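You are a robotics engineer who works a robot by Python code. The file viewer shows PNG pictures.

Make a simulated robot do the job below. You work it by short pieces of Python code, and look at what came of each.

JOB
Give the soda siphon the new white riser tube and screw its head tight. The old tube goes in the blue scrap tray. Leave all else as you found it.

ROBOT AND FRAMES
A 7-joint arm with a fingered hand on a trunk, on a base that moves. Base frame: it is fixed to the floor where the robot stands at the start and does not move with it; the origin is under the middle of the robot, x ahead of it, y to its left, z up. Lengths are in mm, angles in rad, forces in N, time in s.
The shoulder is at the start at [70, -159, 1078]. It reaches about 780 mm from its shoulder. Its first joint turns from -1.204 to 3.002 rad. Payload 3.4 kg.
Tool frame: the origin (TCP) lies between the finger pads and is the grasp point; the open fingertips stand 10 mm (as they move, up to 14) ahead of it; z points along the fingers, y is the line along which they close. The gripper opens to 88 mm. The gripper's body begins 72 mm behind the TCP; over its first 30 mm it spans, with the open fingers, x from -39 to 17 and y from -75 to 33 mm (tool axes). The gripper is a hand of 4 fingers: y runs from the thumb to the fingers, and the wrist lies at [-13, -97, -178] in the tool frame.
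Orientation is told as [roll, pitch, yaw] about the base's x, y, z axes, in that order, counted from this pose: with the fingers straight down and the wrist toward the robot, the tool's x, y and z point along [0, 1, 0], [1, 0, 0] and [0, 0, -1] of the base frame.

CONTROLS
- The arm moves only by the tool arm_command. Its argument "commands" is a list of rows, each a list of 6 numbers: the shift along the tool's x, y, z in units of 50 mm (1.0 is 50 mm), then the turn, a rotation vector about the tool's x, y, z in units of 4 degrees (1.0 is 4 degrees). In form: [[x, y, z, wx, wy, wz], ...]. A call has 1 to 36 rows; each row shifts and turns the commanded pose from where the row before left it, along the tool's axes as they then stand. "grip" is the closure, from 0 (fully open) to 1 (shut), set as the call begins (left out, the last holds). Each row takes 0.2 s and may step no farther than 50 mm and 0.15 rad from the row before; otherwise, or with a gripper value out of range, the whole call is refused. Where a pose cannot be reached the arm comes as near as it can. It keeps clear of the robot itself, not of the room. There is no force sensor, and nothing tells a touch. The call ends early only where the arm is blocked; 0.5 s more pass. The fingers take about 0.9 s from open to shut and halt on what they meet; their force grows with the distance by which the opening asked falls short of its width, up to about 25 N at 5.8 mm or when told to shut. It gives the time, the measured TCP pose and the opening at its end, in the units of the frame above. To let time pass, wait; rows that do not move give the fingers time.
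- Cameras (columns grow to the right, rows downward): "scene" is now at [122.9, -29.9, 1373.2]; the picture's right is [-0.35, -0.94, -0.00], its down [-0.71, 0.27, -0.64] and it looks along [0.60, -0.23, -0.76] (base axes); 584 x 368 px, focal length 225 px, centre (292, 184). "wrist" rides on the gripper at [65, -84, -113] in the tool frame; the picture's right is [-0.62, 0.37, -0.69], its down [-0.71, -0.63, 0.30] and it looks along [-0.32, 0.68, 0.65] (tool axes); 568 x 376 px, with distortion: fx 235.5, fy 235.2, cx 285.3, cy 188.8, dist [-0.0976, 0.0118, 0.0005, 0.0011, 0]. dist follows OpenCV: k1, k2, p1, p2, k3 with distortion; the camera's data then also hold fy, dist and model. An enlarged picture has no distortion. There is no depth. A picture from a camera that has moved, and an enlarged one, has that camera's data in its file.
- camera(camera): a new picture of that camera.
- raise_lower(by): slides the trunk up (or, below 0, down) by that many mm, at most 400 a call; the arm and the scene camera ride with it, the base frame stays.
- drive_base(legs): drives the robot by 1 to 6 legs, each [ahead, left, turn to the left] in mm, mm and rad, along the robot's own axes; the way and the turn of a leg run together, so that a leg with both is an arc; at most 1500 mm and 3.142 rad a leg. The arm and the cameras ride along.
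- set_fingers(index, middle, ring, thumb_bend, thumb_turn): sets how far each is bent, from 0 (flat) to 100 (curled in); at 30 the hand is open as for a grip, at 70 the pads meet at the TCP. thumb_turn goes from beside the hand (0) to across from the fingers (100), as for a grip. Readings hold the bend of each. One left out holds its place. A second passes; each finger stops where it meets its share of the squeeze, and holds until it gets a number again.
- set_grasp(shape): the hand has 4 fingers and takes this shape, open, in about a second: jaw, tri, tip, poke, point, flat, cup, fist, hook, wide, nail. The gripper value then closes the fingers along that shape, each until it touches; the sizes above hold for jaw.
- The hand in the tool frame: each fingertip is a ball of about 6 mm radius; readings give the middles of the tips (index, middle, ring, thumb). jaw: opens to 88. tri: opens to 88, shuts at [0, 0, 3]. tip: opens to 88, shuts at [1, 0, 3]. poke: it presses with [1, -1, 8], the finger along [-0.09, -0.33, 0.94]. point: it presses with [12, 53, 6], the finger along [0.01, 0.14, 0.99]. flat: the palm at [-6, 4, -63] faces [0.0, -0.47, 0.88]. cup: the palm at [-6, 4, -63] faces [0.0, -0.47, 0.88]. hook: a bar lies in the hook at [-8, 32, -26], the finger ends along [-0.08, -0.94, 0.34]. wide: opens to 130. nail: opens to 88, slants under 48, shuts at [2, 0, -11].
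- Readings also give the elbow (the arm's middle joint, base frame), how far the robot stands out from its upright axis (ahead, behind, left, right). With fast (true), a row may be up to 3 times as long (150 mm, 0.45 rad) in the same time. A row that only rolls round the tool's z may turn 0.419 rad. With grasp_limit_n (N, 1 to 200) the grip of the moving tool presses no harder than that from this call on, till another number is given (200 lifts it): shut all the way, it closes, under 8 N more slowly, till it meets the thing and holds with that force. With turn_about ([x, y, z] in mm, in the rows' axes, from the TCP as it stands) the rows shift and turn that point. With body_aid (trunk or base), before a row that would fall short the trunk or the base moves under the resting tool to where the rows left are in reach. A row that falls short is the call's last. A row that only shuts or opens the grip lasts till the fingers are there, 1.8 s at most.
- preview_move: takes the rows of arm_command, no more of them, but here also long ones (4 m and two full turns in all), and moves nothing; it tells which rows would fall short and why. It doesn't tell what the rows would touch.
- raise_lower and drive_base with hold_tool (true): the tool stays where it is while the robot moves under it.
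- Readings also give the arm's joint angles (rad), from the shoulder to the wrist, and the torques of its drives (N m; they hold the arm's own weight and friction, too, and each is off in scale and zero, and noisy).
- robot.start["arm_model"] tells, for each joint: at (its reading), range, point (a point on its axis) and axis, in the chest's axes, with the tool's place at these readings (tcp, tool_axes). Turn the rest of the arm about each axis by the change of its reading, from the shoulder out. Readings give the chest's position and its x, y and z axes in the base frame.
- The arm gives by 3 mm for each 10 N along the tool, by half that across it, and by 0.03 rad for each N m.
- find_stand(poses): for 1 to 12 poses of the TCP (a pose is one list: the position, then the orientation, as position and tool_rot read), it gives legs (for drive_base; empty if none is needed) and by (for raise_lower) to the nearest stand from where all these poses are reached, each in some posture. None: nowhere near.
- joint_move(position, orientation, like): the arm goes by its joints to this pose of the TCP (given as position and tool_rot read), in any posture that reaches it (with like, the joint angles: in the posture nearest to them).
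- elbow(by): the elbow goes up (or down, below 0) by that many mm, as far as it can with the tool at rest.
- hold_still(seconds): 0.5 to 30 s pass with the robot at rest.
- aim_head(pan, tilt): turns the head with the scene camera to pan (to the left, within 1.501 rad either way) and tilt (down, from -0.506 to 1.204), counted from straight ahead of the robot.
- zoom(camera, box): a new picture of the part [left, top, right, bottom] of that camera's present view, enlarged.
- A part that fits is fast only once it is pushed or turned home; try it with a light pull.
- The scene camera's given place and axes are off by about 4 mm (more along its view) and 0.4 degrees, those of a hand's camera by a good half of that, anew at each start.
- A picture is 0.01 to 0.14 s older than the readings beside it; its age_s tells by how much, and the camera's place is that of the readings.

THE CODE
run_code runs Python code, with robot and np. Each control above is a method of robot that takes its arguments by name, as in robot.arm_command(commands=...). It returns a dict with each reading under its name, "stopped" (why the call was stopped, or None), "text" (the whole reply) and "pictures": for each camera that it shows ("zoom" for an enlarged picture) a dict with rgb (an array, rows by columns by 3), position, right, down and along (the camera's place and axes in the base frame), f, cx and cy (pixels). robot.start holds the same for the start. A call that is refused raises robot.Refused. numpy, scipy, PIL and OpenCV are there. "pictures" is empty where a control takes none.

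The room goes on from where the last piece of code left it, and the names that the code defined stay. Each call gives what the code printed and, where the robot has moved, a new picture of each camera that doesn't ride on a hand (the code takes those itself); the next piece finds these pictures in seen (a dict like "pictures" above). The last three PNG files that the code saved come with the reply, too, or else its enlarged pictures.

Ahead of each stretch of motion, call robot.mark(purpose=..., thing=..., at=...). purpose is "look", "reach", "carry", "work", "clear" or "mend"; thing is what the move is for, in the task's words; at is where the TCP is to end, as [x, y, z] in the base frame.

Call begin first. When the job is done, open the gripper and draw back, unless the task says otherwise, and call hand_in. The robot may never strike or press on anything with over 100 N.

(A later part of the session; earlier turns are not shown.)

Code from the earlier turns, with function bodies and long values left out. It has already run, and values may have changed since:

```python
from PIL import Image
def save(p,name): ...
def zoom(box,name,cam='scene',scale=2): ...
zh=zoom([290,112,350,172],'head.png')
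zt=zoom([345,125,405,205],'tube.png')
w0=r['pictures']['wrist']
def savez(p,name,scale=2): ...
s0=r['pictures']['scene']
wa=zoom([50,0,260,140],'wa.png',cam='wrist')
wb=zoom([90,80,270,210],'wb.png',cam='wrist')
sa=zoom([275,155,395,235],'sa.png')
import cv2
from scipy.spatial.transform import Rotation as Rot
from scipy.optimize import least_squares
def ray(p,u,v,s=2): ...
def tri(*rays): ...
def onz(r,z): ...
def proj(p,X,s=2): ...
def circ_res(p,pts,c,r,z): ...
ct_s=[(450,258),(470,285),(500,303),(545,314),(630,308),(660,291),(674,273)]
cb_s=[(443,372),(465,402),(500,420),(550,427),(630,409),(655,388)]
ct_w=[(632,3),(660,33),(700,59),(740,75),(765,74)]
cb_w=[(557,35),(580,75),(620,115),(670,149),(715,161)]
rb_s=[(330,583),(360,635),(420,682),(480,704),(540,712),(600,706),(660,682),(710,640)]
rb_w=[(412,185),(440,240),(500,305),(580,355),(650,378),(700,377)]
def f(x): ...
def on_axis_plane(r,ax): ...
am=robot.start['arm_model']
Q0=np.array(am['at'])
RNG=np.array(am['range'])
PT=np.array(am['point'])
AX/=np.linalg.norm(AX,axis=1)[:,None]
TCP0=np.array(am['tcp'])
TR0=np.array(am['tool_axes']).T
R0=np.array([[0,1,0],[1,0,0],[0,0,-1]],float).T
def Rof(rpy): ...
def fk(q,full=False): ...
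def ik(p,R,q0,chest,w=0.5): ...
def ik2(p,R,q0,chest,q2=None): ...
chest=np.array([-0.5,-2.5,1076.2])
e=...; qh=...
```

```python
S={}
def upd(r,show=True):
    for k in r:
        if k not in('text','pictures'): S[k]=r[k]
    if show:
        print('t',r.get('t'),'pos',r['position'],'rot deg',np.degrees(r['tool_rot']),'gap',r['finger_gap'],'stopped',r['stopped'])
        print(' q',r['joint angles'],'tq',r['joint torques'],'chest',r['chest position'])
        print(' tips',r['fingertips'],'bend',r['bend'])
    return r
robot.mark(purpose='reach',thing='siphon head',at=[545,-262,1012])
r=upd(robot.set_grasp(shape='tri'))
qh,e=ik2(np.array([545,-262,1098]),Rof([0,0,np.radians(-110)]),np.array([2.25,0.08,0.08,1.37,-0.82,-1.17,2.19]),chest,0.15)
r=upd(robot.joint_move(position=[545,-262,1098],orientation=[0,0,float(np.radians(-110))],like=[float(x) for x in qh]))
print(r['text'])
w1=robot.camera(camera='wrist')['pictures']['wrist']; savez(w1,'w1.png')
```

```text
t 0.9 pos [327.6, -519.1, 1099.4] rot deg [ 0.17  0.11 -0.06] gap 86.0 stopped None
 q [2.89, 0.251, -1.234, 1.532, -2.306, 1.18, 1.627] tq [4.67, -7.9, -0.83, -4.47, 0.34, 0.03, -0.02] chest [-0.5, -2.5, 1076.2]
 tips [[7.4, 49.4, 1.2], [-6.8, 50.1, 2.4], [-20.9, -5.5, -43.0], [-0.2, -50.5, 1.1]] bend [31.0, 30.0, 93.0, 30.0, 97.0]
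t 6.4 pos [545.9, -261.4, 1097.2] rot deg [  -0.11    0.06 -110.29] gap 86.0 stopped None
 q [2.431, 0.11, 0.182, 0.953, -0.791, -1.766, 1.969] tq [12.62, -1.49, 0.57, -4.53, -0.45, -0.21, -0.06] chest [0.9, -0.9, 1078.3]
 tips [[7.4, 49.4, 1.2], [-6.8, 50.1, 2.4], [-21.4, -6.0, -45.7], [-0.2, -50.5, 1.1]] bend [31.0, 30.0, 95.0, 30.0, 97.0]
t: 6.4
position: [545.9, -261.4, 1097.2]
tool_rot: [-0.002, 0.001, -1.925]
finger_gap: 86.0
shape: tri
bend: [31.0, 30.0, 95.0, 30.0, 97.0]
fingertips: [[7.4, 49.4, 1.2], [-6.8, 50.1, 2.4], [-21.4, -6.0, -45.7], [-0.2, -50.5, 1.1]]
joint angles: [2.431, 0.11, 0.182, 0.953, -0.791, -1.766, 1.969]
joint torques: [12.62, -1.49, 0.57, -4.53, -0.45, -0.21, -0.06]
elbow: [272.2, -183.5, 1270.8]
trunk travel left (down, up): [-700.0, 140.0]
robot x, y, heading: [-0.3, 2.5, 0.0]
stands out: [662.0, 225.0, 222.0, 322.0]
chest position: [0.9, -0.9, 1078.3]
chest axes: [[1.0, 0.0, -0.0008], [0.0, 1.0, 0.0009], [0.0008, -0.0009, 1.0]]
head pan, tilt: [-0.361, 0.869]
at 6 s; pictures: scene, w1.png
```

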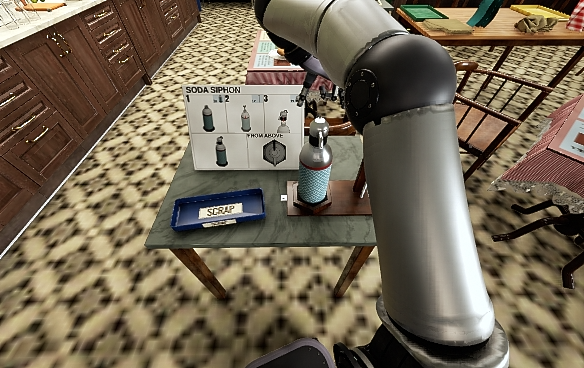

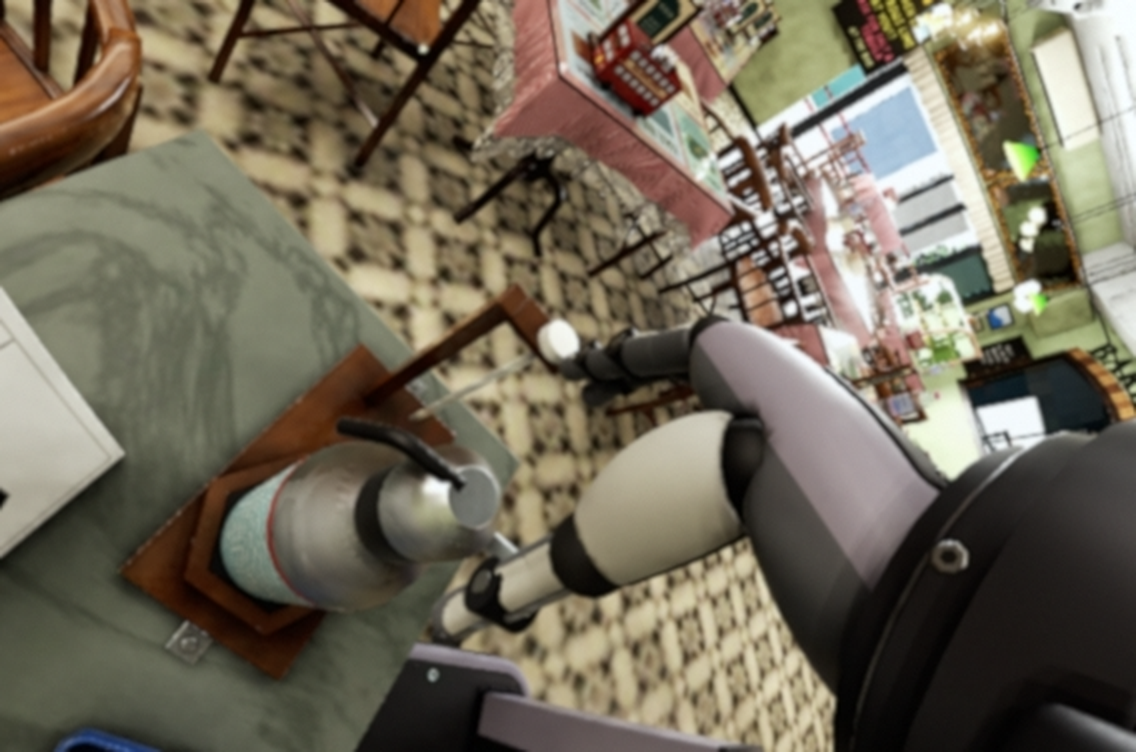

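```python
s1h=zoom([285,60,365,150],'s1h.png')
w1h=zoom([150,190,280,320],'w1h.png',cam='wrist')
w1t=zoom([160,120,310,230],'w1t.png',cam='wrist')
print({k:(v if k!='rgb' else v.shape) for k,v in s1h.items()})
```

```text
{'position': array([ 124. ,  -28.9, 1373.2]), 'right': array([-0.35, -0.94, -0.  ]), 'down': array([-0.71,  0.27, -0.64]), 'along': array([ 0.6 , -0.23, -0.76]), 'f': 921.3, 'cx': 157.1, 'cy': 507.0, 'age_s': 0.03, 'rgb': (368, 584, 3)}
at 6 s; pictures: s1h.png, w1h.png, w1t.png
```

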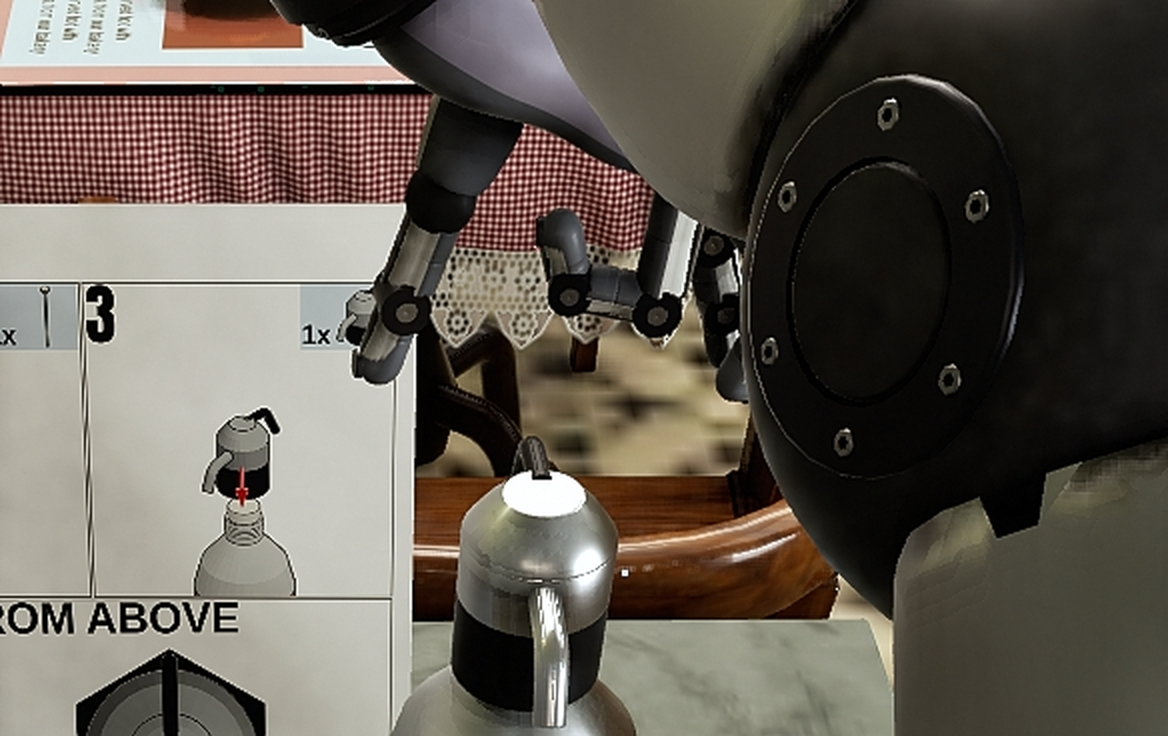

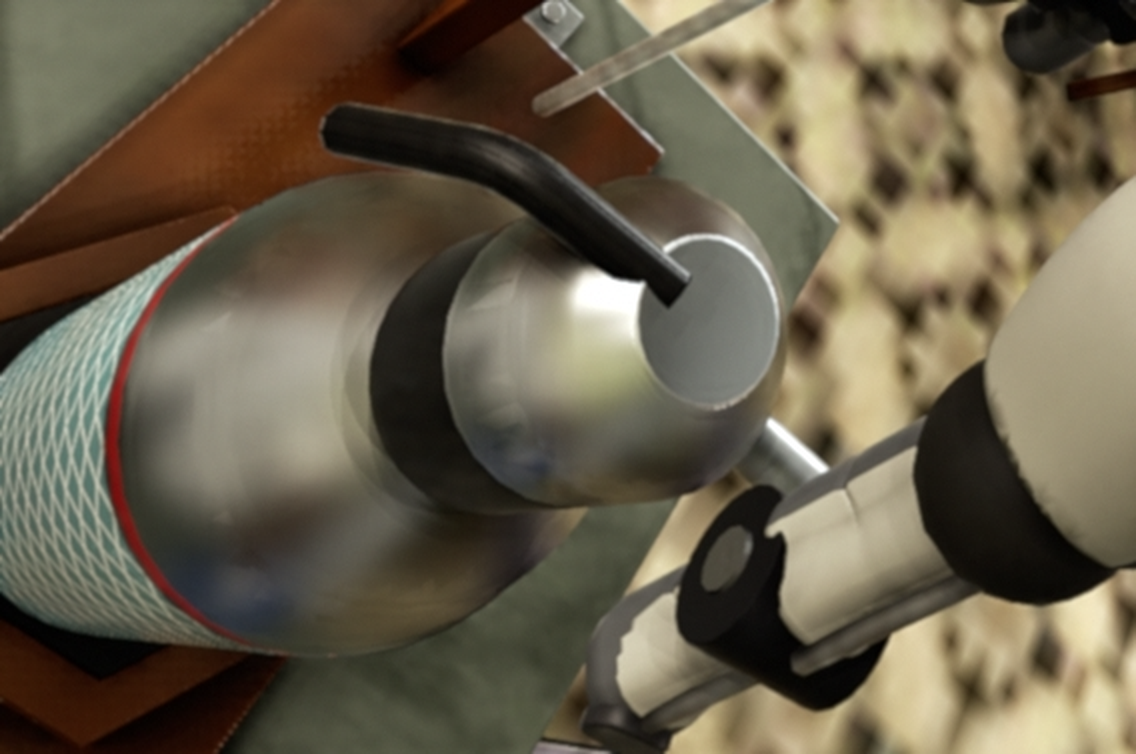

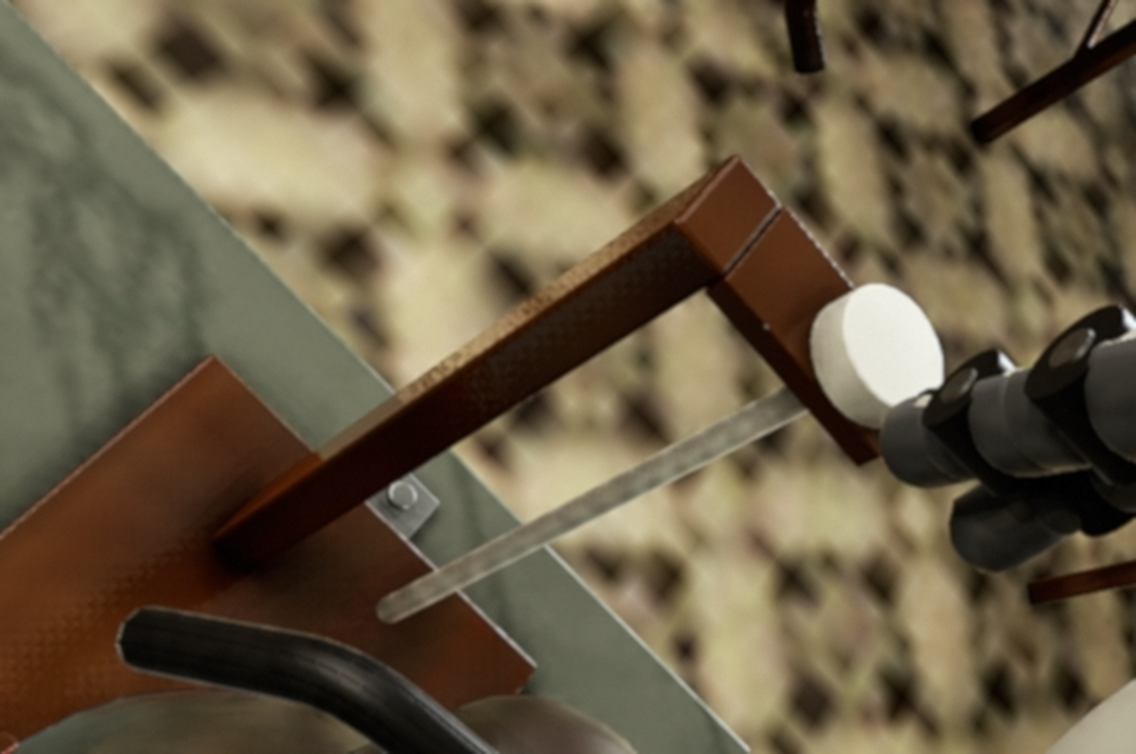

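```python
print('top centre',tri(ray(zh,580,102),ray(w1h,708,321)))
print('cap top',tri(ray(zt,650,161),ray(wb,755,168),ray(w1t,892,349)),tri(ray(wb,755,168),ray(w1t,892,349)))
print('tube tip',tri(ray(sa,823,387),ray(wb,442,538),ray(w1t,387,611)),tri(ray(wb,442,538),ray(w1t,387,611)))
print('screw',tri(ray(sa,921,381),ray(wb,534,655),ray(w1t,402,495)),tri(ray(wb,534,655),ray(w1t,402,495)))
print('stand far right',tri(ray(zt,638,79),ray(wb,917,227),ray(w1t,735,155)),tri(ray(wb,917,227),ray(w1t,735,155)))
print('lever tip',tri(ray(wa,846,55),ray(w1h,330,130)))
ct_1=[(480,255),(452,300),(443,360),(455,420),(485,468),(530,498)]
cb_1=[(430,262),(390,303),(370,365),(380,430),(415,485)]
rb_1=[(185,258),(140,318),(113,390),(107,460),(125,540),(170,603),(225,638)]
tp_1=[(709,236),(760,262),(778,325),(760,385),(718,407),(665,381),(640,320)]
def f(x,useS=True):
    c=x[:2]
    o=circ_res(wa,ct_w,c,x[2],x[3])+circ_res(wa,cb_w,c,x[2],x[4])+circ_res(wa,rb_w,c,x[5],x[6])
    o+=circ_res(w1h,ct_1,c,x[2],x[3])+circ_res(w1h,cb_1,c,x[2],x[4])+circ_res(w1h,rb_1,c,x[5],x[6])+circ_res(w1h,tp_1,c,x[7],x[8])
    if useS:o+=circ_res(zh,ct_s,c,x[2],x[3])+circ_res(zh,cb_s,c,x[2],x[4])+circ_res(zh,rb_s,c,x[5],x[6])
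    return np.array(o)
for u in (True,False):
    sol=least_squares(f,[543,-261,25,1020,990,50,920,12,1051],args=(u,)); print(sol.x, np.abs(sol.fun).max())
Pc=np.array(S['position']);Rc=Rof(S['tool_rot'])
tips=np.array(S['fingertips'])@Rc.T+Pc
print(proj(w1t,tips),proj(w1h,tips),proj(s1h,tips))
```

```text
top centre (array([ 542.2 , -259.29, 1052.68]), [1.0, 1.0])
cap top (array([ 467.92, -409.43,  994.87]), [2.0, 1.3, 1.6]) (array([ 467.09, -409.58,  993.56]), [0.8, 0.8])
tube tip (array([ 468.02, -409.6 ,  759.54]), [2.0, 1.7, 1.7]) (array([ 467.26, -409.78,  757.12]), [1.0, 1.0])
screw (array([ 468.9 , -459.58,  738.49]), [2.1, 1.8, 1.3]) (array([ 467.99, -460.12,  736.06]), [0.6, 0.6])
stand far right (array([ 511.45, -440.12,  983.72]), [2.2, 1.5, 1.2]) (array([ 510.58, -440.48,  982.32]), [0.4, 0.4])
lever tip (array([ 591.55, -278.51, 1013.49]), [1.1, 1.1])
[ 542.73 -260.98   22.98 1014.13  985.65   47.07  924.     12.34 1051.61] 3.9539270888351723
[ 541.25 -260.33   24.18 1014.23  986.54   47.83  923.25   12.12 1050.52] 1.722755097621878
[[ 947.62  415.07]
 [1013.74  499.04]
 [1331.63  897.66]
 [ 543.82 1275.4 ]] [[1000.54  -53.55]
 [1054.75   15.29]
 [1315.37  342.11]
 [ 669.49  651.79]] [[727.8  339.78]
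 [737.3  370.45]
 [559.5  229.81]
 [377.59 354.98]]
at 6 s; pictures: none, as the robot has not moved
```

```python
def corr(p,d):
    # d: shift (camera axes, mm), turn (camera axes, rad)
    B=np.array([p['right'],p['down'],p['along']],float).T
    q=dict(p); q['position']=np.array(p['position'])+B@d[:3]
    B2=B@Rot.from_rotvec(d[3:6]).as_matrix()
    q['right'],q['down'],q['along']=B2.T
    return q
OBS={ # name: list of (cam,pic,u,v)
'screwR':[('s',sa,921,381),('w',wb,534,655),('w',w1t,402,495),('w',w1h,553,12)],
'bnr':[('s',sa,937,543),('w',wb,303,696),('w',w1t,535,664),('w',w1h,661,152)],
'bfr':[('w',wb,688,563),('w',w1t,213,355)],
'bnl':[('s',sa,143,551),('w',wa,157,373),('w',w1,278,678)],
'bfl':[('s',sa,143,239),('w',w1,122,572)],
'tip':[('s',sa,823,387),('w',wb,442,538),('w',w1t,387,611)],
'cap':[('s',zt,650,161),('w',wb,755,168),('w',w1t,892,349)],
'snr':[('s',zt,704,224),('w',wb,709,254)],
'snl':[('s',zt,599,226),('w',wb,649,140)],
'sfr':[('s',zt,638,79),('w',wb,917,227),('w',w1t,735,155)],
'sfl':[('s',zt,546,80),('w',wb,868,132),('w',w1t,674,220)],
'tfr':[('s',zt,440,99),('w',wb,1114,497),('w',w1,199,128)],
'tnr':[('s',s0,789,485),('w',w0,161,498),('w',w1h,837,222)],
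'top':[('s',zh,580,102),('w',w1h,708,321)],
'lev':[('w',wa,846,55),('w',w1h,330,130)],
'hexrn':[('s',sa,553,428),('w',wb,238,277)],
'hexn':[('s',sa,384,512),('w',wa,273,537)],
'hexrf':[('s',sa,530,267),('w',wb,458,251),('w',w1h,228,206)],
'hexln':[('s',sa,198,431),('w',wa,307,386),('w',w1h,83,745)],
'bhln':[('s',sa,235,411),('w',w1h,103,679)],
}
def bundle(OBS,extra=None,x_extra=(),show=True):
    names=list(OBS)
    X0=np.array([tri(*[ray(p,u,v) for c,p,u,v in OBS[n]])[0] for n in names])
    def f(x):
        D={'s':x[:6]*[4,4,6,.007,.007,.007],'w':x[6:12]*[2.4,2.4,3,.004,.004,.004]}
        out=list(x[:12]); X=x[12:12+3*len(names)].reshape(-1,3)
        for n,Xi in zip(names,X):
            for c,p,u,v in OBS[n]:
                o,d=ray(corr(p,D[c]),u,v); e=Xi-o; L=e@d; e=e-L*d
                out+=list(e/(0.4+L*(0.0015 if p['f']>300 else 0.003)))
        if extra: out+=extra(D,x[12+3*len(names):])
        return np.array(out)
    s=least_squares(f,np.r_[np.zeros(12),X0.ravel(),x_extra],loss='soft_l1')
    x=s.x
    D={'s':x[:6]*[4,4,6,.007,.007,.007],'w':x[6:12]*[2.4,2.4,3,.004,.004,.004]}
    X=dict(zip(names,x[12:12+3*len(names)].reshape(-1,3)))
    if show:
        print('mount sig',x[:12])
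        for n in names: print(n,X[n],tri(*[ray(corr(p,D[c]),u,v) for c,p,u,v in OBS[n]])[1])
    return D,X,x[12+3*len(names):],s
def extra1(D,x):
    c=x[:2];A=corr(wa,D['w']);B=corr(w1h,D['w']);Z=corr(zh,D['s'])
    o=circ_res(A,ct_w,c,x[2],x[3])+circ_res(A,cb_w,c,x[2],x[4])+circ_res(A,rb_w,c,x[5],x[6])
    o+=circ_res(B,ct_1,c,x[2],x[3])+circ_res(B,cb_1,c,x[2],x[4])+circ_res(B,rb_1,c,x[5],x[6]+2)+circ_res(B,tp_1,c,x[7],x[8])
    o+=circ_res(Z,ct_s,c,x[2],x[3])+circ_res(Z,cb_s,c,x[2],x[4])+circ_res(Z,rb_s,c,x[5],x[6])+circ_res(Z,[(518,102),(642,102),(580,137),(545,75),(615,75)],c,x[7],x[8])
    return list(np.array(o)/1.5)
D,X,xe,s=bundle(OBS,extra1,[543,-261,24,1014,986,47,923,12,1051]); print(xe, D)
print(proj(corr(w1t,D['w']),tips),proj(corr(w1h,D['w']),tips),proj(corr(s1h,D['s']),tips))
```

```text
mount sig [-0.01  0.33  0.18 -0.17  0.2  -0.12 -0.1  -0.59 -0.17  0.15  0.45 -0.37]
screwR [ 468.62 -459.9   738.66] [0.3, 0.2, 0.1, 0.0]
bnr [ 404.   -422.1   741.16] [0.4, 0.4, 0.5, 0.4]
bfr [ 542.77 -473.28  740.39] [0.1, 0.1]
bnl [ 502.17 -156.19  738.92] [0.2, 0.2, 0.3]
bfl [ 639.05 -205.95  741.32] [0.2, 0.2]
tip [ 467.74 -409.85  759.67] [0.2, 0.3, 0.4]
cap [ 467.83 -409.39  995.01] [0.3, 0.2, 0.2]
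snr [ 448.25 -417.32  985.53] [0.1, 0.1]
snl [ 459.3  -390.81  984.  ] [0.1, 0.1]
sfr [ 511.44 -440.06  983.84] [0.2, 0.6, 0.4]
sfl [ 521.12 -414.22  983.63] [0.1, 0.5, 0.4]
tfr [ 790.83 -612.07  726.65] [0.6, 0.5, 1.0]
tnr [ 299.17 -431.13  730.66] [0.2, 0.9, 1.1]
top [ 541.62 -260.36 1050.51] [0.2, 0.2]
lev [ 591.89 -278.4  1014.73] [0.1, 0.1]
hexrn [ 485.89 -307.8   761.8 ] [0.5, 0.5]
hexn [ 473.01 -235.68  762.13] [0.4, 0.4]
hexrf [ 554.42 -333.1   764.04] [0.1, 0.1, 0.2]
hexln [ 529.08 -187.3   763.38] [0.7, 0.9, 0.3]
bhln [ 531.22 -202.59  764.11] [0.1, 0.1]
[ 541.71 -260.66   24.09 1015.63  987.21   47.79  925.08   12.04 1050.8 ] {'s': array([-0.05,  1.31,  1.07, -0.  ,  0.  , -0.  ]), 'w': array([-0.24, -1.41, -0.52,  0.  ,  0.  , -0.  ])}
[[ 946.86  428.05]
 [1012.61  511.52]
 [1329.34  914.73]
 [ 544.37 1291.26]] [[ 999.92  -42.9 ]
 [1053.82   25.53]
 [1313.49  356.1 ]
 [ 669.94  664.79]] [[726.93 331.88]
 [736.43 362.55]
 [558.48 220.64]
 [375.97 346.58]]
at 6 s; pictures: none, as the robot has not moved
```

```python
AXIS=np.array([541.7,-260.6])
def cur(): return np.array(S['position'],float),Rof(S['tool_rot'])
def Ry(deg): return Rof([0,0,np.radians(deg)])
def rows_from(poses,start=None):
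    P,R=start if start is not None else cur(); rows=[]
    for P2,R2 in poses:
        rows.append([float(x) for x in np.r_[R.T@(P2-P)/50,np.degrees(Rot.from_matrix(R.T@R2).as_rotvec())/4]])
        P,R=P2,R2
    return rows
def seg(A,B,step=25,astep=7,n=None,ease=True):
    (P,R),(P2,R2)=A,B
    rv=Rot.from_matrix(R2@R.T).as_rotvec()
    if n is None: n=max(1,int(np.ceil(max(np.linalg.norm(P2-P)/step,np.degrees(np.linalg.norm(rv))/astep))))
    s=np.arange(1,n+1)/n
    if ease and n>=3:
        w=np.ones(n+1); w[0]=0.55; w[-2]=0.7; w[-1]=0.35; s=np.cumsum(w)/w.sum()
    return [(P+(P2-P)*t,Rot.from_rotvec(rv*t).as_matrix()@R) for t in s]
def go(poses,start=None,show=True,**kw):
    rows=rows_from(poses,start)
    for i in range(0,len(rows),36):
        r=upd(robot.arm_command(commands=rows[i:i+36],**kw),show)
        if r['stopped']: print(r['text']); break
    return r
def headpose(yaw,z,axis=None,off=5):
    axis=AXIS if axis is None else axis
    R=Ry(yaw); return np.r_[axis,z]+off*R[:,0],R
robot.mark(purpose='reach',thing='siphon head',at=[546,-262,1020])
r=upd(robot.set_grasp(shape='jaw'))
r=go(seg(cur(),headpose(-110,1020),step=18))
w2=zoom([180,150,380,330],'w2.png',cam='wrist')
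s2=zoom([285,80,365,170],'s2.png')
```

```text
t 7.3 pos [545.9, -261.5, 1097.2] rot deg [  -0.11    0.06 -110.29] gap 87.8 stopped None
 q [2.431, 0.108, 0.182, 0.953, -0.791, -1.766, 1.969] tq [12.11, -0.95, 0.81, -4.26, -0.48, -0.16, 0.05] chest [0.9, -0.9, 1078.3]
 tips [[5.4, 48.7, 1.9], [-8.4, 50.0, 3.0], [-23.7, 43.9, 1.0], [-0.2, -50.5, 1.1]] bend [30.0, 30.0, 35.0, 30.0, 97.0]
t 9.0 pos [545.1, -262.2, 1021.5] rot deg [  -0.06    0.06 -109.61] gap 87.8 stopped None
 q [2.393, 0.134, 0.175, 1.154, -0.799, -1.581, 2.112] tq [11.84, -1.35, 0.94, -4.16, -0.41, -0.11, 0.05] chest [1.0, -1.0, 1078.5]
 tips [[5.4, 48.7, 1.9], [-8.4, 50.0, 3.0], [-22.9, 50.1, -0.2], [-0.2, -50.5, 1.1]] bend [30.0, 30.0, 30.0, 30.0, 97.0]
at 9 s; pictures: scene, w2.png, s2.png
```

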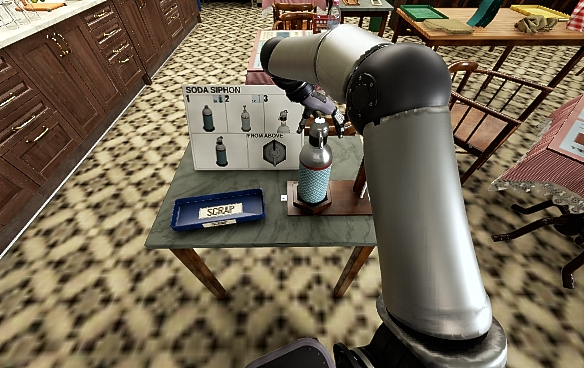

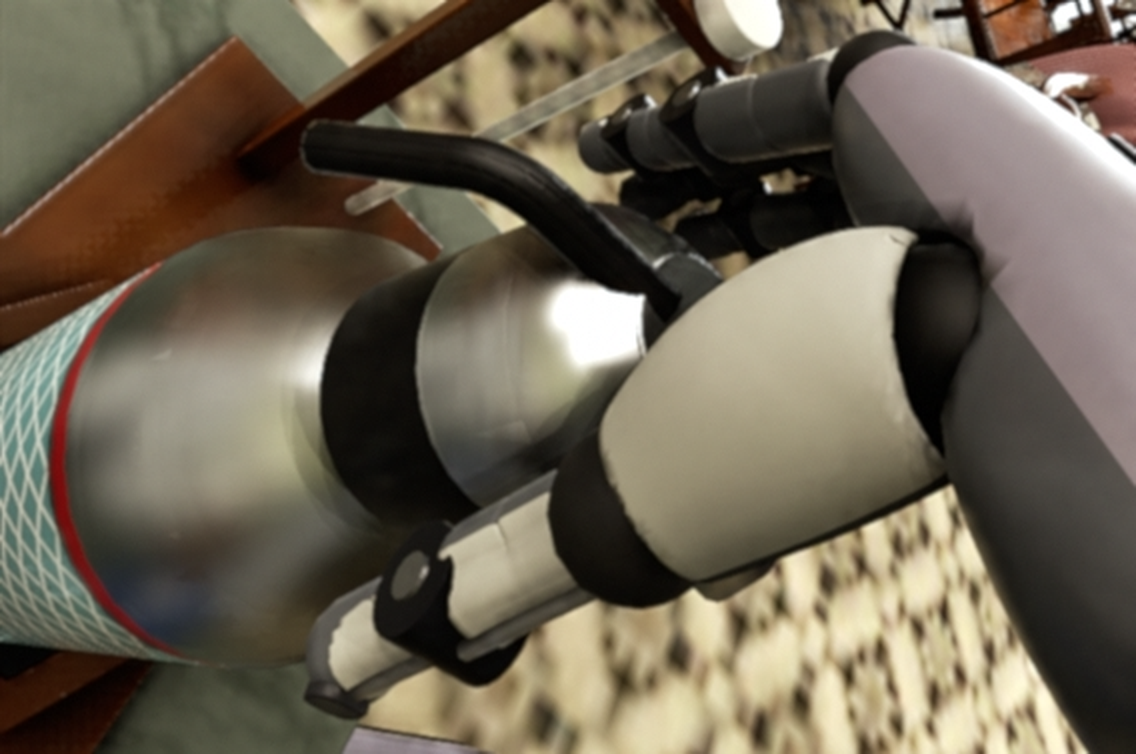

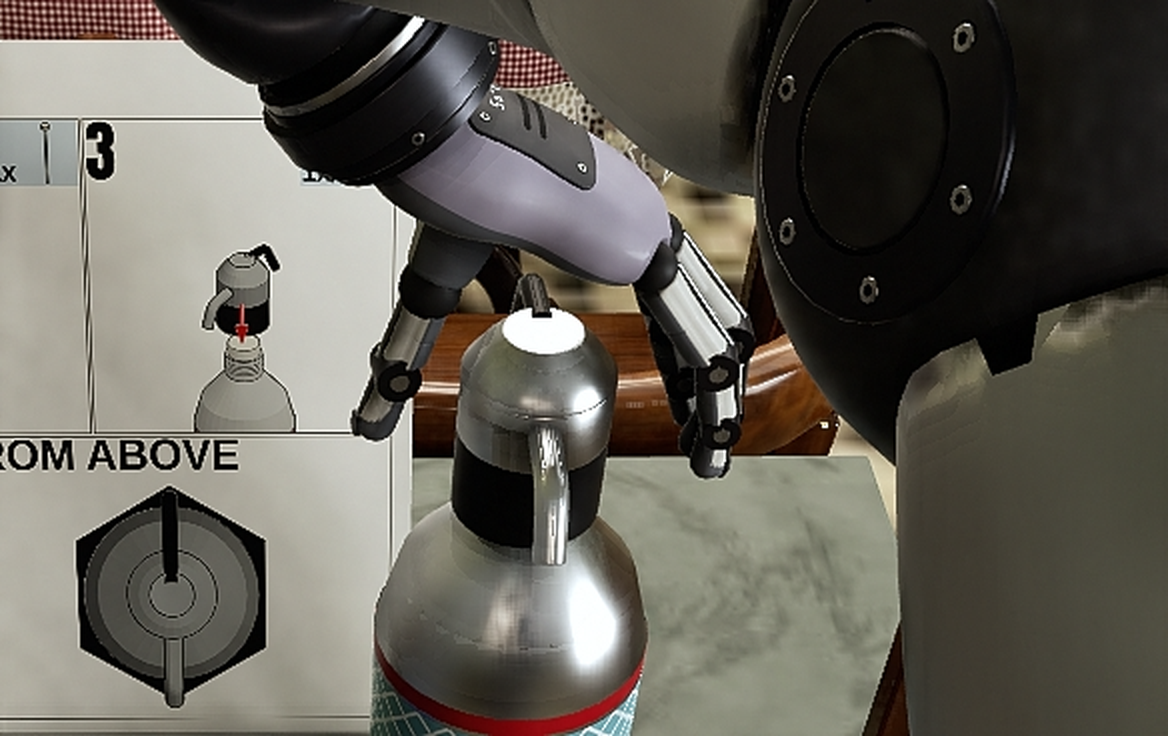

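```python
# commanded pose as the controller holds it (joint_move target plus the rows since)
Pm,Rm=np.array([545.9,-261.5,1097.2]),Rof(np.radians([-0.11,0.06,-110.29]))
Pt,Rt=headpose(-110,1020)
CMD=(np.array([545.,-262,1098])+Ry(-110)@Rm.T@(Pt-Pm),Ry(-110)@Rm.T@Rt)
def mv(poses,show=True,**kw):
    global CMD
    r=go(poses,start=CMD,show=show,**kw); CMD=poses[-1]
    print('  cmd',CMD[0],'err',np.array(S['position'])-CMD[0],'rot err deg',np.degrees(Rot.from_matrix(Rof(S['tool_rot'])@CMD[1].T).as_rotvec()))
    return r
def grip(g,**kw):
    return upd(robot.arm_command(commands=[[0,0,0,0,0,0]],grip=g,**kw))
def arc(y0,y1,z0,z1,astep=7.5,axis=None):
    n=int(np.ceil(abs(y1-y0)/astep))
    w=np.ones(n+1); w[0]=0.5; w[-1]=0.5; s=np.cumsum(w)/w.sum()
    return [headpose(y0+(y1-y0)*t,z0+(z1-z0)*t,axis) for t in s]
robot.mark(purpose='work',thing='siphon head',at=[float(x) for x in headpose(70,1022)[0]])
r=grip(1.0)
s3=zoom([285,80,365,170],'s3.png')
r=mv(arc(-110,-80,1020.5,1020.8,5))
w4=zoom([180,150,380,330],'w4.png',cam='wrist')
s4=zoom([285,80,365,170],'s4.png')
```

```text
t 11.3 pos [546.6, -262.8, 1020.9] rot deg [   0.      0.06 -109.61] gap 35.9 stopped None
 q [2.393, 0.134, 0.176, 1.154, -0.801, -1.58, 2.112] tq [12.83, -0.73, 0.41, -3.69, -0.5, -0.48, 0.04] chest [1.4, -0.8, 1078.5]
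 tips [[5.1, 23.8, 3.5], [-9.6, 25.5, 3.6], [-22.7, 20.5, -0.2], [1.7, -26.5, 2.7]] bend [54.0, 52.0, 57.0, 55.0, 100.0]
t 13.3 pos [547.7, -260.4, 1021.4] rot deg [ -0.23   0.   -80.04] gap 33.2 stopped None
 q [2.56, 0.218, 0.222, 1.459, -1.014, -1.269, 1.852] tq [10.05, -1.55, 2.35, -3.03, 0.17, 0.15, -0.13] chest [0.5, -1.3, 1078.6]
 tips [[5.1, 23.8, 3.5], [-9.2, 25.8, 4.4], [-23.3, 20.4, -0.3], [-0.3, -27.3, 2.8]] bend [54.0, 52.0, 58.0, 55.0, 100.0]
  cmd [ 546.62 -259.73 1020.8 ] err [ 1.08 -0.67  0.6 ] rot err deg [-0.04  0.23 -0.04]
at 13 s; pictures: scene, s3.png, w4.png, s4.png
```

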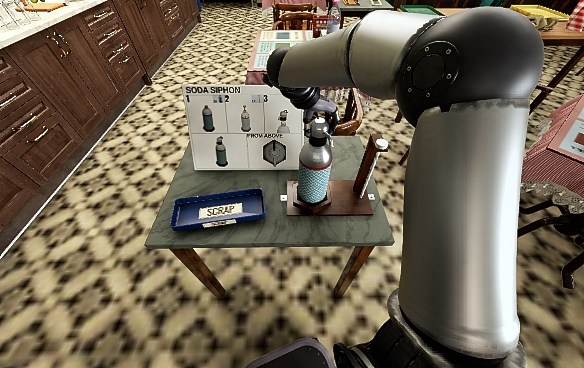

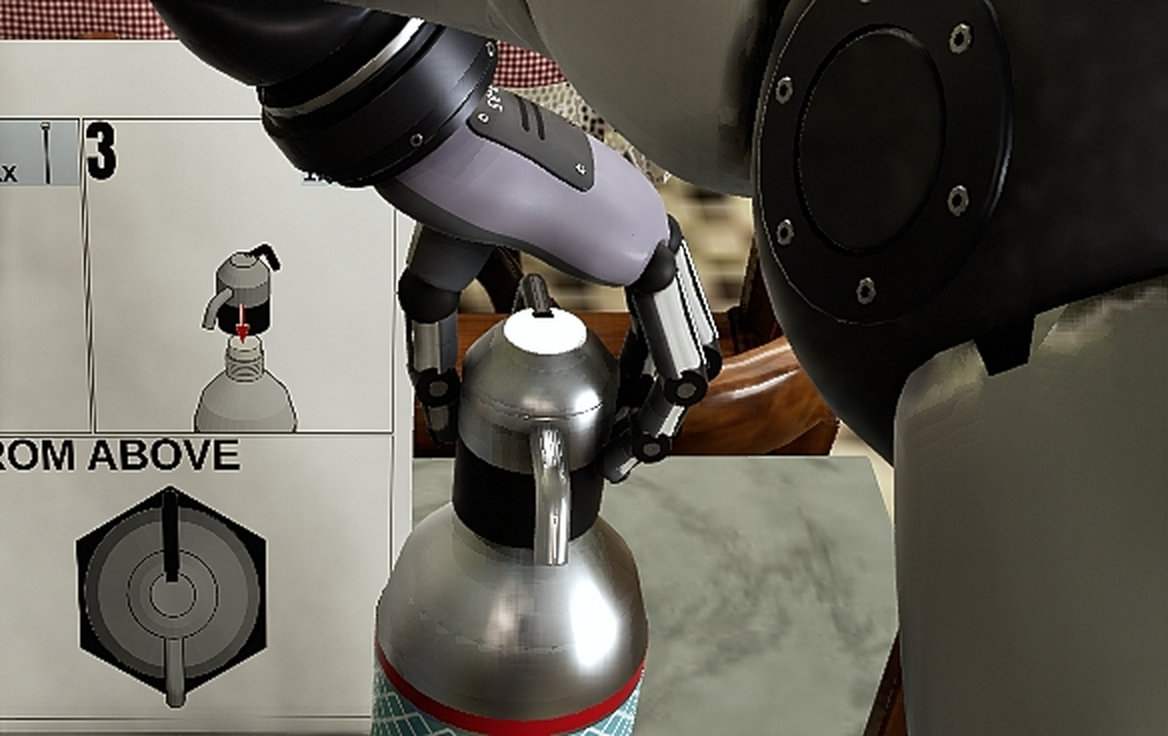

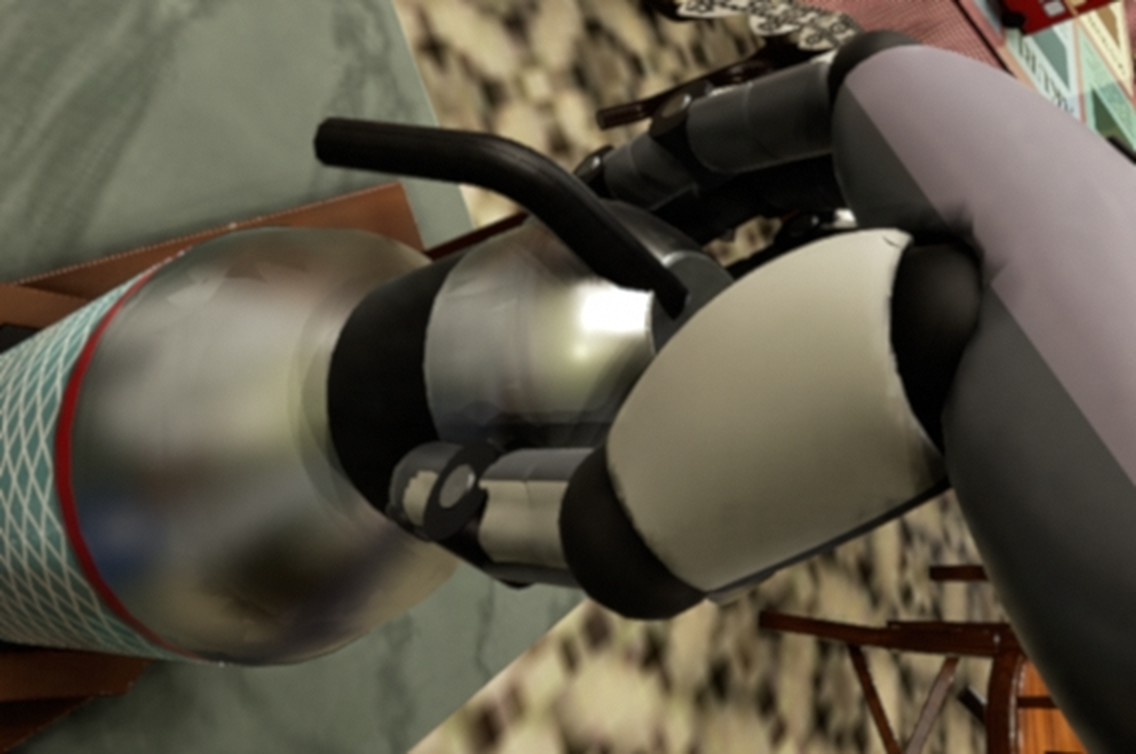

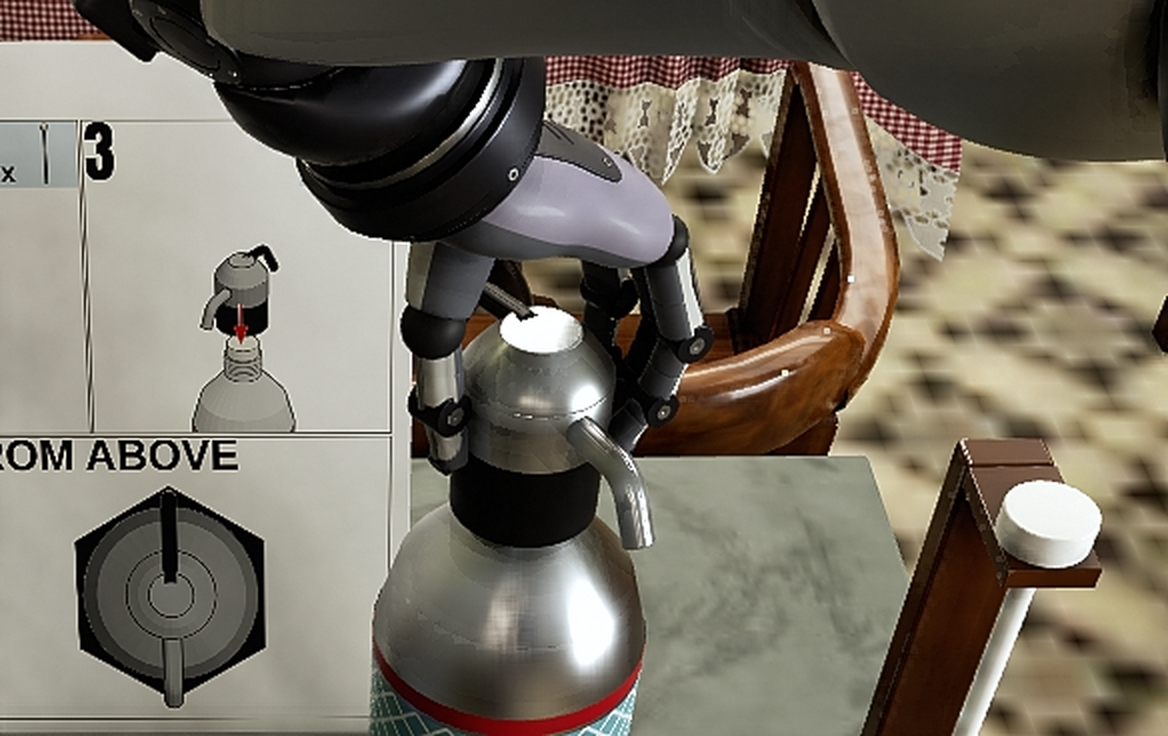

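```python
p=arc(-80,70,1020.8,1022.8)
print(robot.preview_move(commands=rows_from(p,CMD))['text'])
r=mv(p)
w5=zoom([180,150,380,330],'w5.png',cam='wrist')
s5=zoom([285,80,365,170],'s5.png')
```

```text
every row is in reach
fingertips at the last pose, as now bent (base frame): [[540.0, -234.0, 1020.0], [554.0, -237.0, 1020.0], [565.0, -247.0, 1023.0], [527.0, -284.0, 1021.0]]
t 18.0 pos [537.3, -257.7, 1022.3] rot deg [ 0.17 -0.4  70.02] gap 33.1 stopped None
 q [2.272, 0.941, 0.859, 1.236, -0.581, -1.297, -1.141] tq [9.78, -5.07, 5.2, -1.68, 0.32, -0.4, 0.0] chest [1.2, -1.4, 1078.8]
 tips [[5.0, 22.3, 2.4], [-9.2, 25.8, 4.4], [-23.3, 20.4, -0.3], [-0.3, -27.3, 2.8]] bend [54.0, 52.0, 58.0, 55.0, 100.0]
  cmd [ 537.   -258.89 1022.8 ] err [ 0.3   1.19 -0.5 ] rot err deg [0.44 0.02 0.02]
at 18 s; pictures: scene, w5.png, s5.png
```

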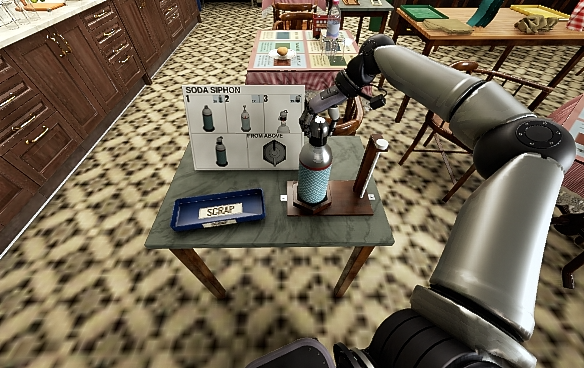

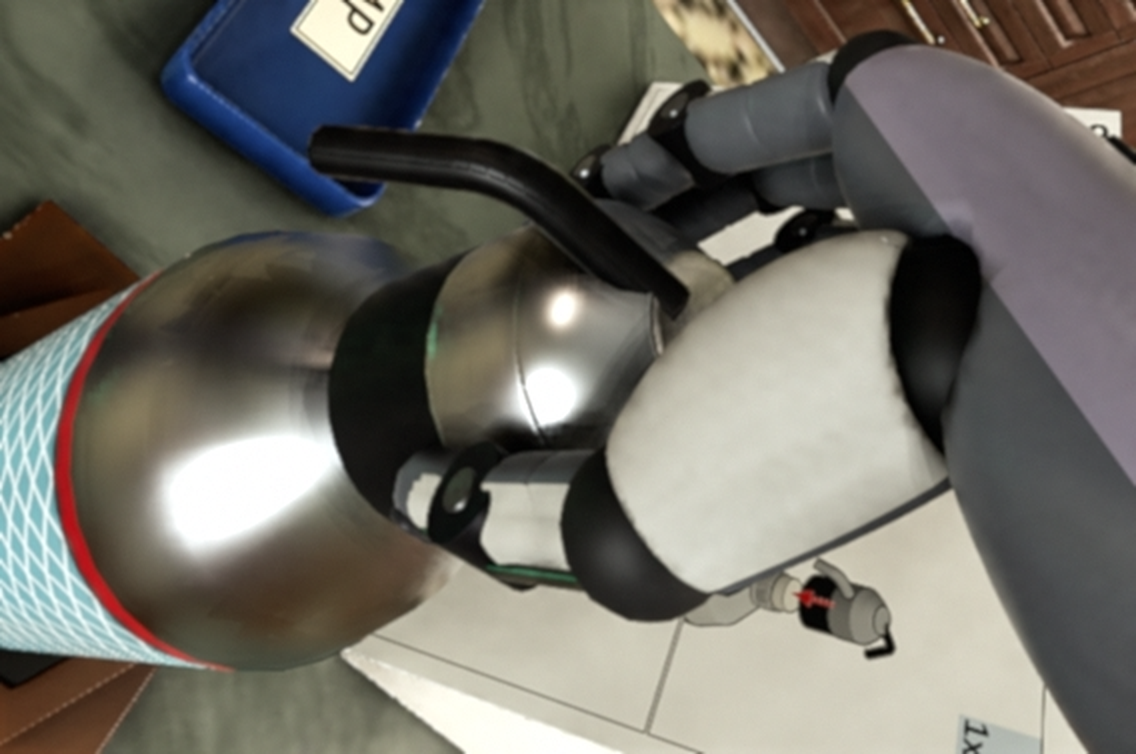

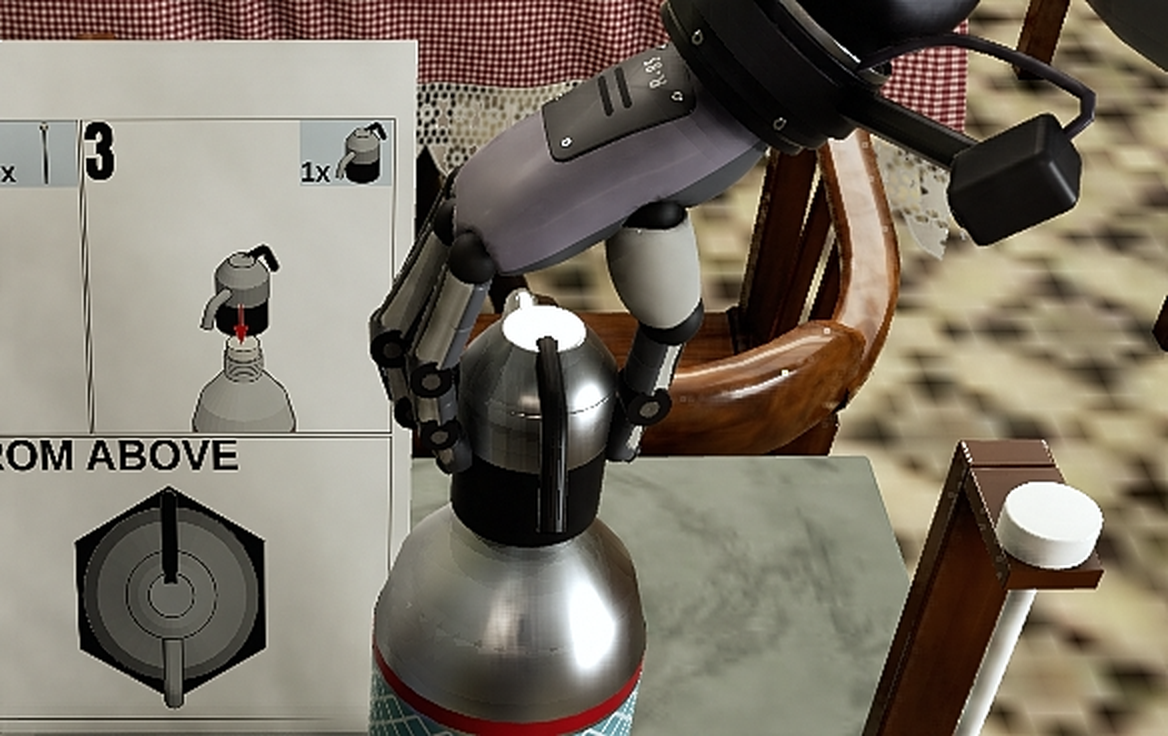

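```python
def hz(name):
    z=zoom([290,112,350,172],name); print(z['position'],z['f'],z['cx'],z['cy']); return z
def top_z(z,u,v):
    return on_axis_plane(ray(corr(z,D['s']),u,v),AXIS)
def blob(z,u0,v0,rad=80,th=245):
    im=np.array(Image.fromarray(z['rgb']).resize((1168,736),Image.LANCZOS)).astype(float).min(2)
    m=(im>th).astype(np.uint8); n,l,st,c=cv2.connectedComponentsWithStats(m)
    best=None
    for i in range(1,n):
        if np.hypot(*(c[i]-[u0,v0]))<rad and (best is None or st[i,4]>st[best,4]): best=i
    return st[best]
def red_low(z,u):
    im=np.array(Image.fromarray(z['rgb']).resize((1168,736),Image.LANCZOS)).astype(float)[:,u-10:u+10].mean(1)
    k=np.clip(im[:,0]-im[:,1]-40,0,None); k[:600]=0
    return (k*np.arange(736)).sum()/k.sum()
z5=hz('z5.png')
for z in (zh,z5):
    b=blob(z,580,100); print(b, top_z(z,b[0]+b[2]/2,b[1]+b[3]), top_z(z,540,red_low(z,540)))
```

```text
[ 124.5  -29.6 1373.6] 1381.9 120.3 441.6
[ 520   69  121   66 5763] [ 541.23 -261.46 1042.97] [ 538.6  -266.06  880.66]
[ 526   47  121   86 5877] [ 541.04 -261.79 1044.17] [ 538.84 -265.63  879.56]
at 18 s; pictures: z5.png
```

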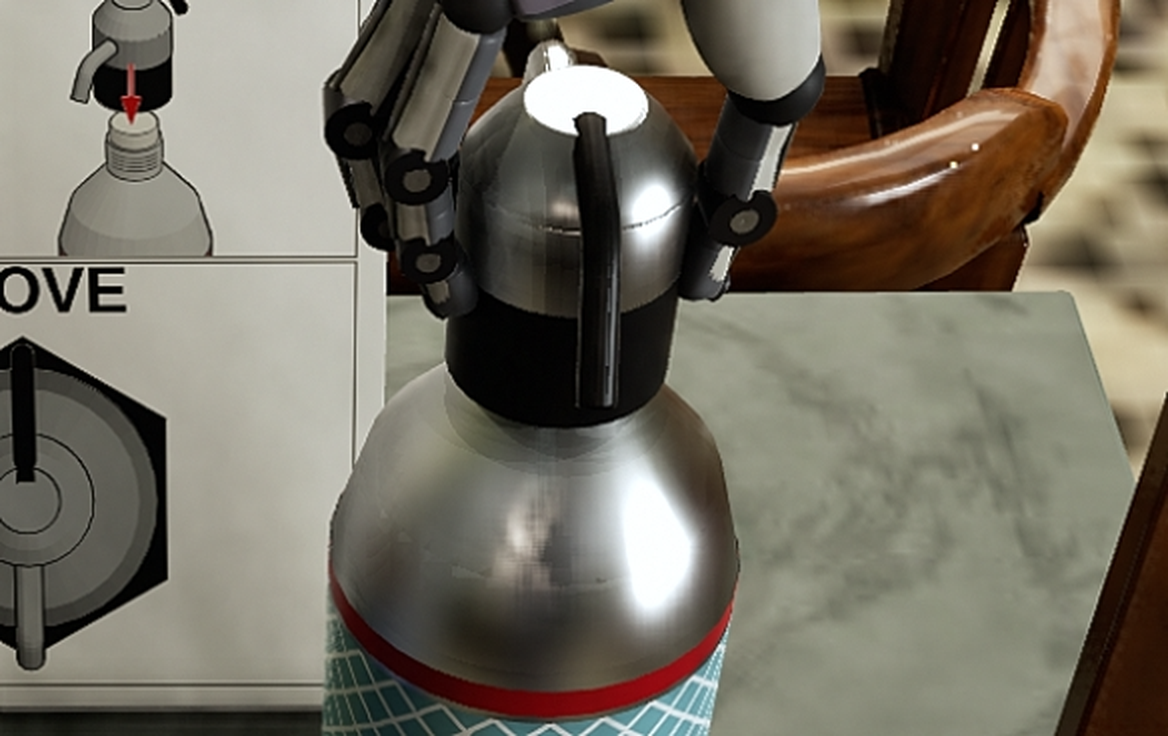

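```python
def sm(t): t=np.clip(t,0,1); return t*t*(3-2*t)
def regrip_path(y0,y1,z0,z1,ztop=1082):
    n=int(np.ceil(abs(y1-y0)/8.2))+4
    w=np.ones(n); w[:3]=[0.2,0.45,0.75]; w[-4:]=[0.8,0.55,0.3,0.1]; s=np.cumsum(w)/w.sum()
    out=[]
    for i,t in enumerate(s):
        k=i+1
        z=z0+(ztop-z0)*sm(k/6) if k<n/2 else z1+(ztop-z1)*sm((n-k)/7)
        out.append(headpose(y0+(y1-y0)*t,z))
    return out
p=regrip_path(70,-110,1022.8,1022.5)
print([(round(np.degrees(np.arctan2(R[1,1],R[0,1]))),round(P[2])) for P,R in p])
pv=robot.preview_move(commands=rows_from(p,CMD))['text'];print(pv)
if 'every row is in reach' in pv:
    robot.mark(purpose='reach',thing='siphon head',at=[float(x) for x in p[-1][0]])
    r=mv([CMD]+p,grip=0.0)
    w6=zoom([180,150,380,330],'w6.png',cam='wrist')
    z6=hz('z6.png')
```

```text
[(68, 1027), (65, 1038), (59, 1052), (50, 1067), (42, 1078), (34, 1082), (26, 1082), (18, 1082), (10, 1082), (2, 1082), (-6, 1082), (-15, 1082), (-23, 1082), (-31, 1082), (-39, 1082), (-47, 1082), (-55, 1082), (-63, 1082), (-71, 1082), (-80, 1079), (-88, 1070), (-96, 1059), (-102, 1046), (-107, 1034), (-109, 1026), (-110, 1022)]
every row is in reach
fingertips at the last pose, as now bent (base frame): [[542.0, -286.0, 1019.0], [528.0, -284.0, 1019.0], [517.0, -273.0, 1023.0], [555.0, -237.0, 1021.0]]
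t 28.6 pos [545.3, -263.6, 1022.1] rot deg [  -0.06    0.06 -109.89] gap 81.3 stopped None
 q [2.396, 0.126, 0.162, 1.152, -0.784, -1.578, 2.107] tq [11.8, -1.45, 0.52, -4.14, -0.37, -0.09, 0.06] chest [1.0, -0.9, 1078.2]
 tips [[5.0, 47.9, 3.1], [-8.8, 50.2, 3.7], [-22.8, 50.4, -0.2], [0.3, -50.7, 1.0]] bend [31.0, 30.0, 30.0, 36.0, 97.0]
  cmd [ 546.4  -262.31 1022.5 ] err [-1.1  -1.29 -0.4 ] rot err deg [0.07 0.03 0.11]
[ 124.1  -29.  1373.1] 1381.9 120.3 441.6
at 30 s; pictures: scene, w6.png, z6.png
```

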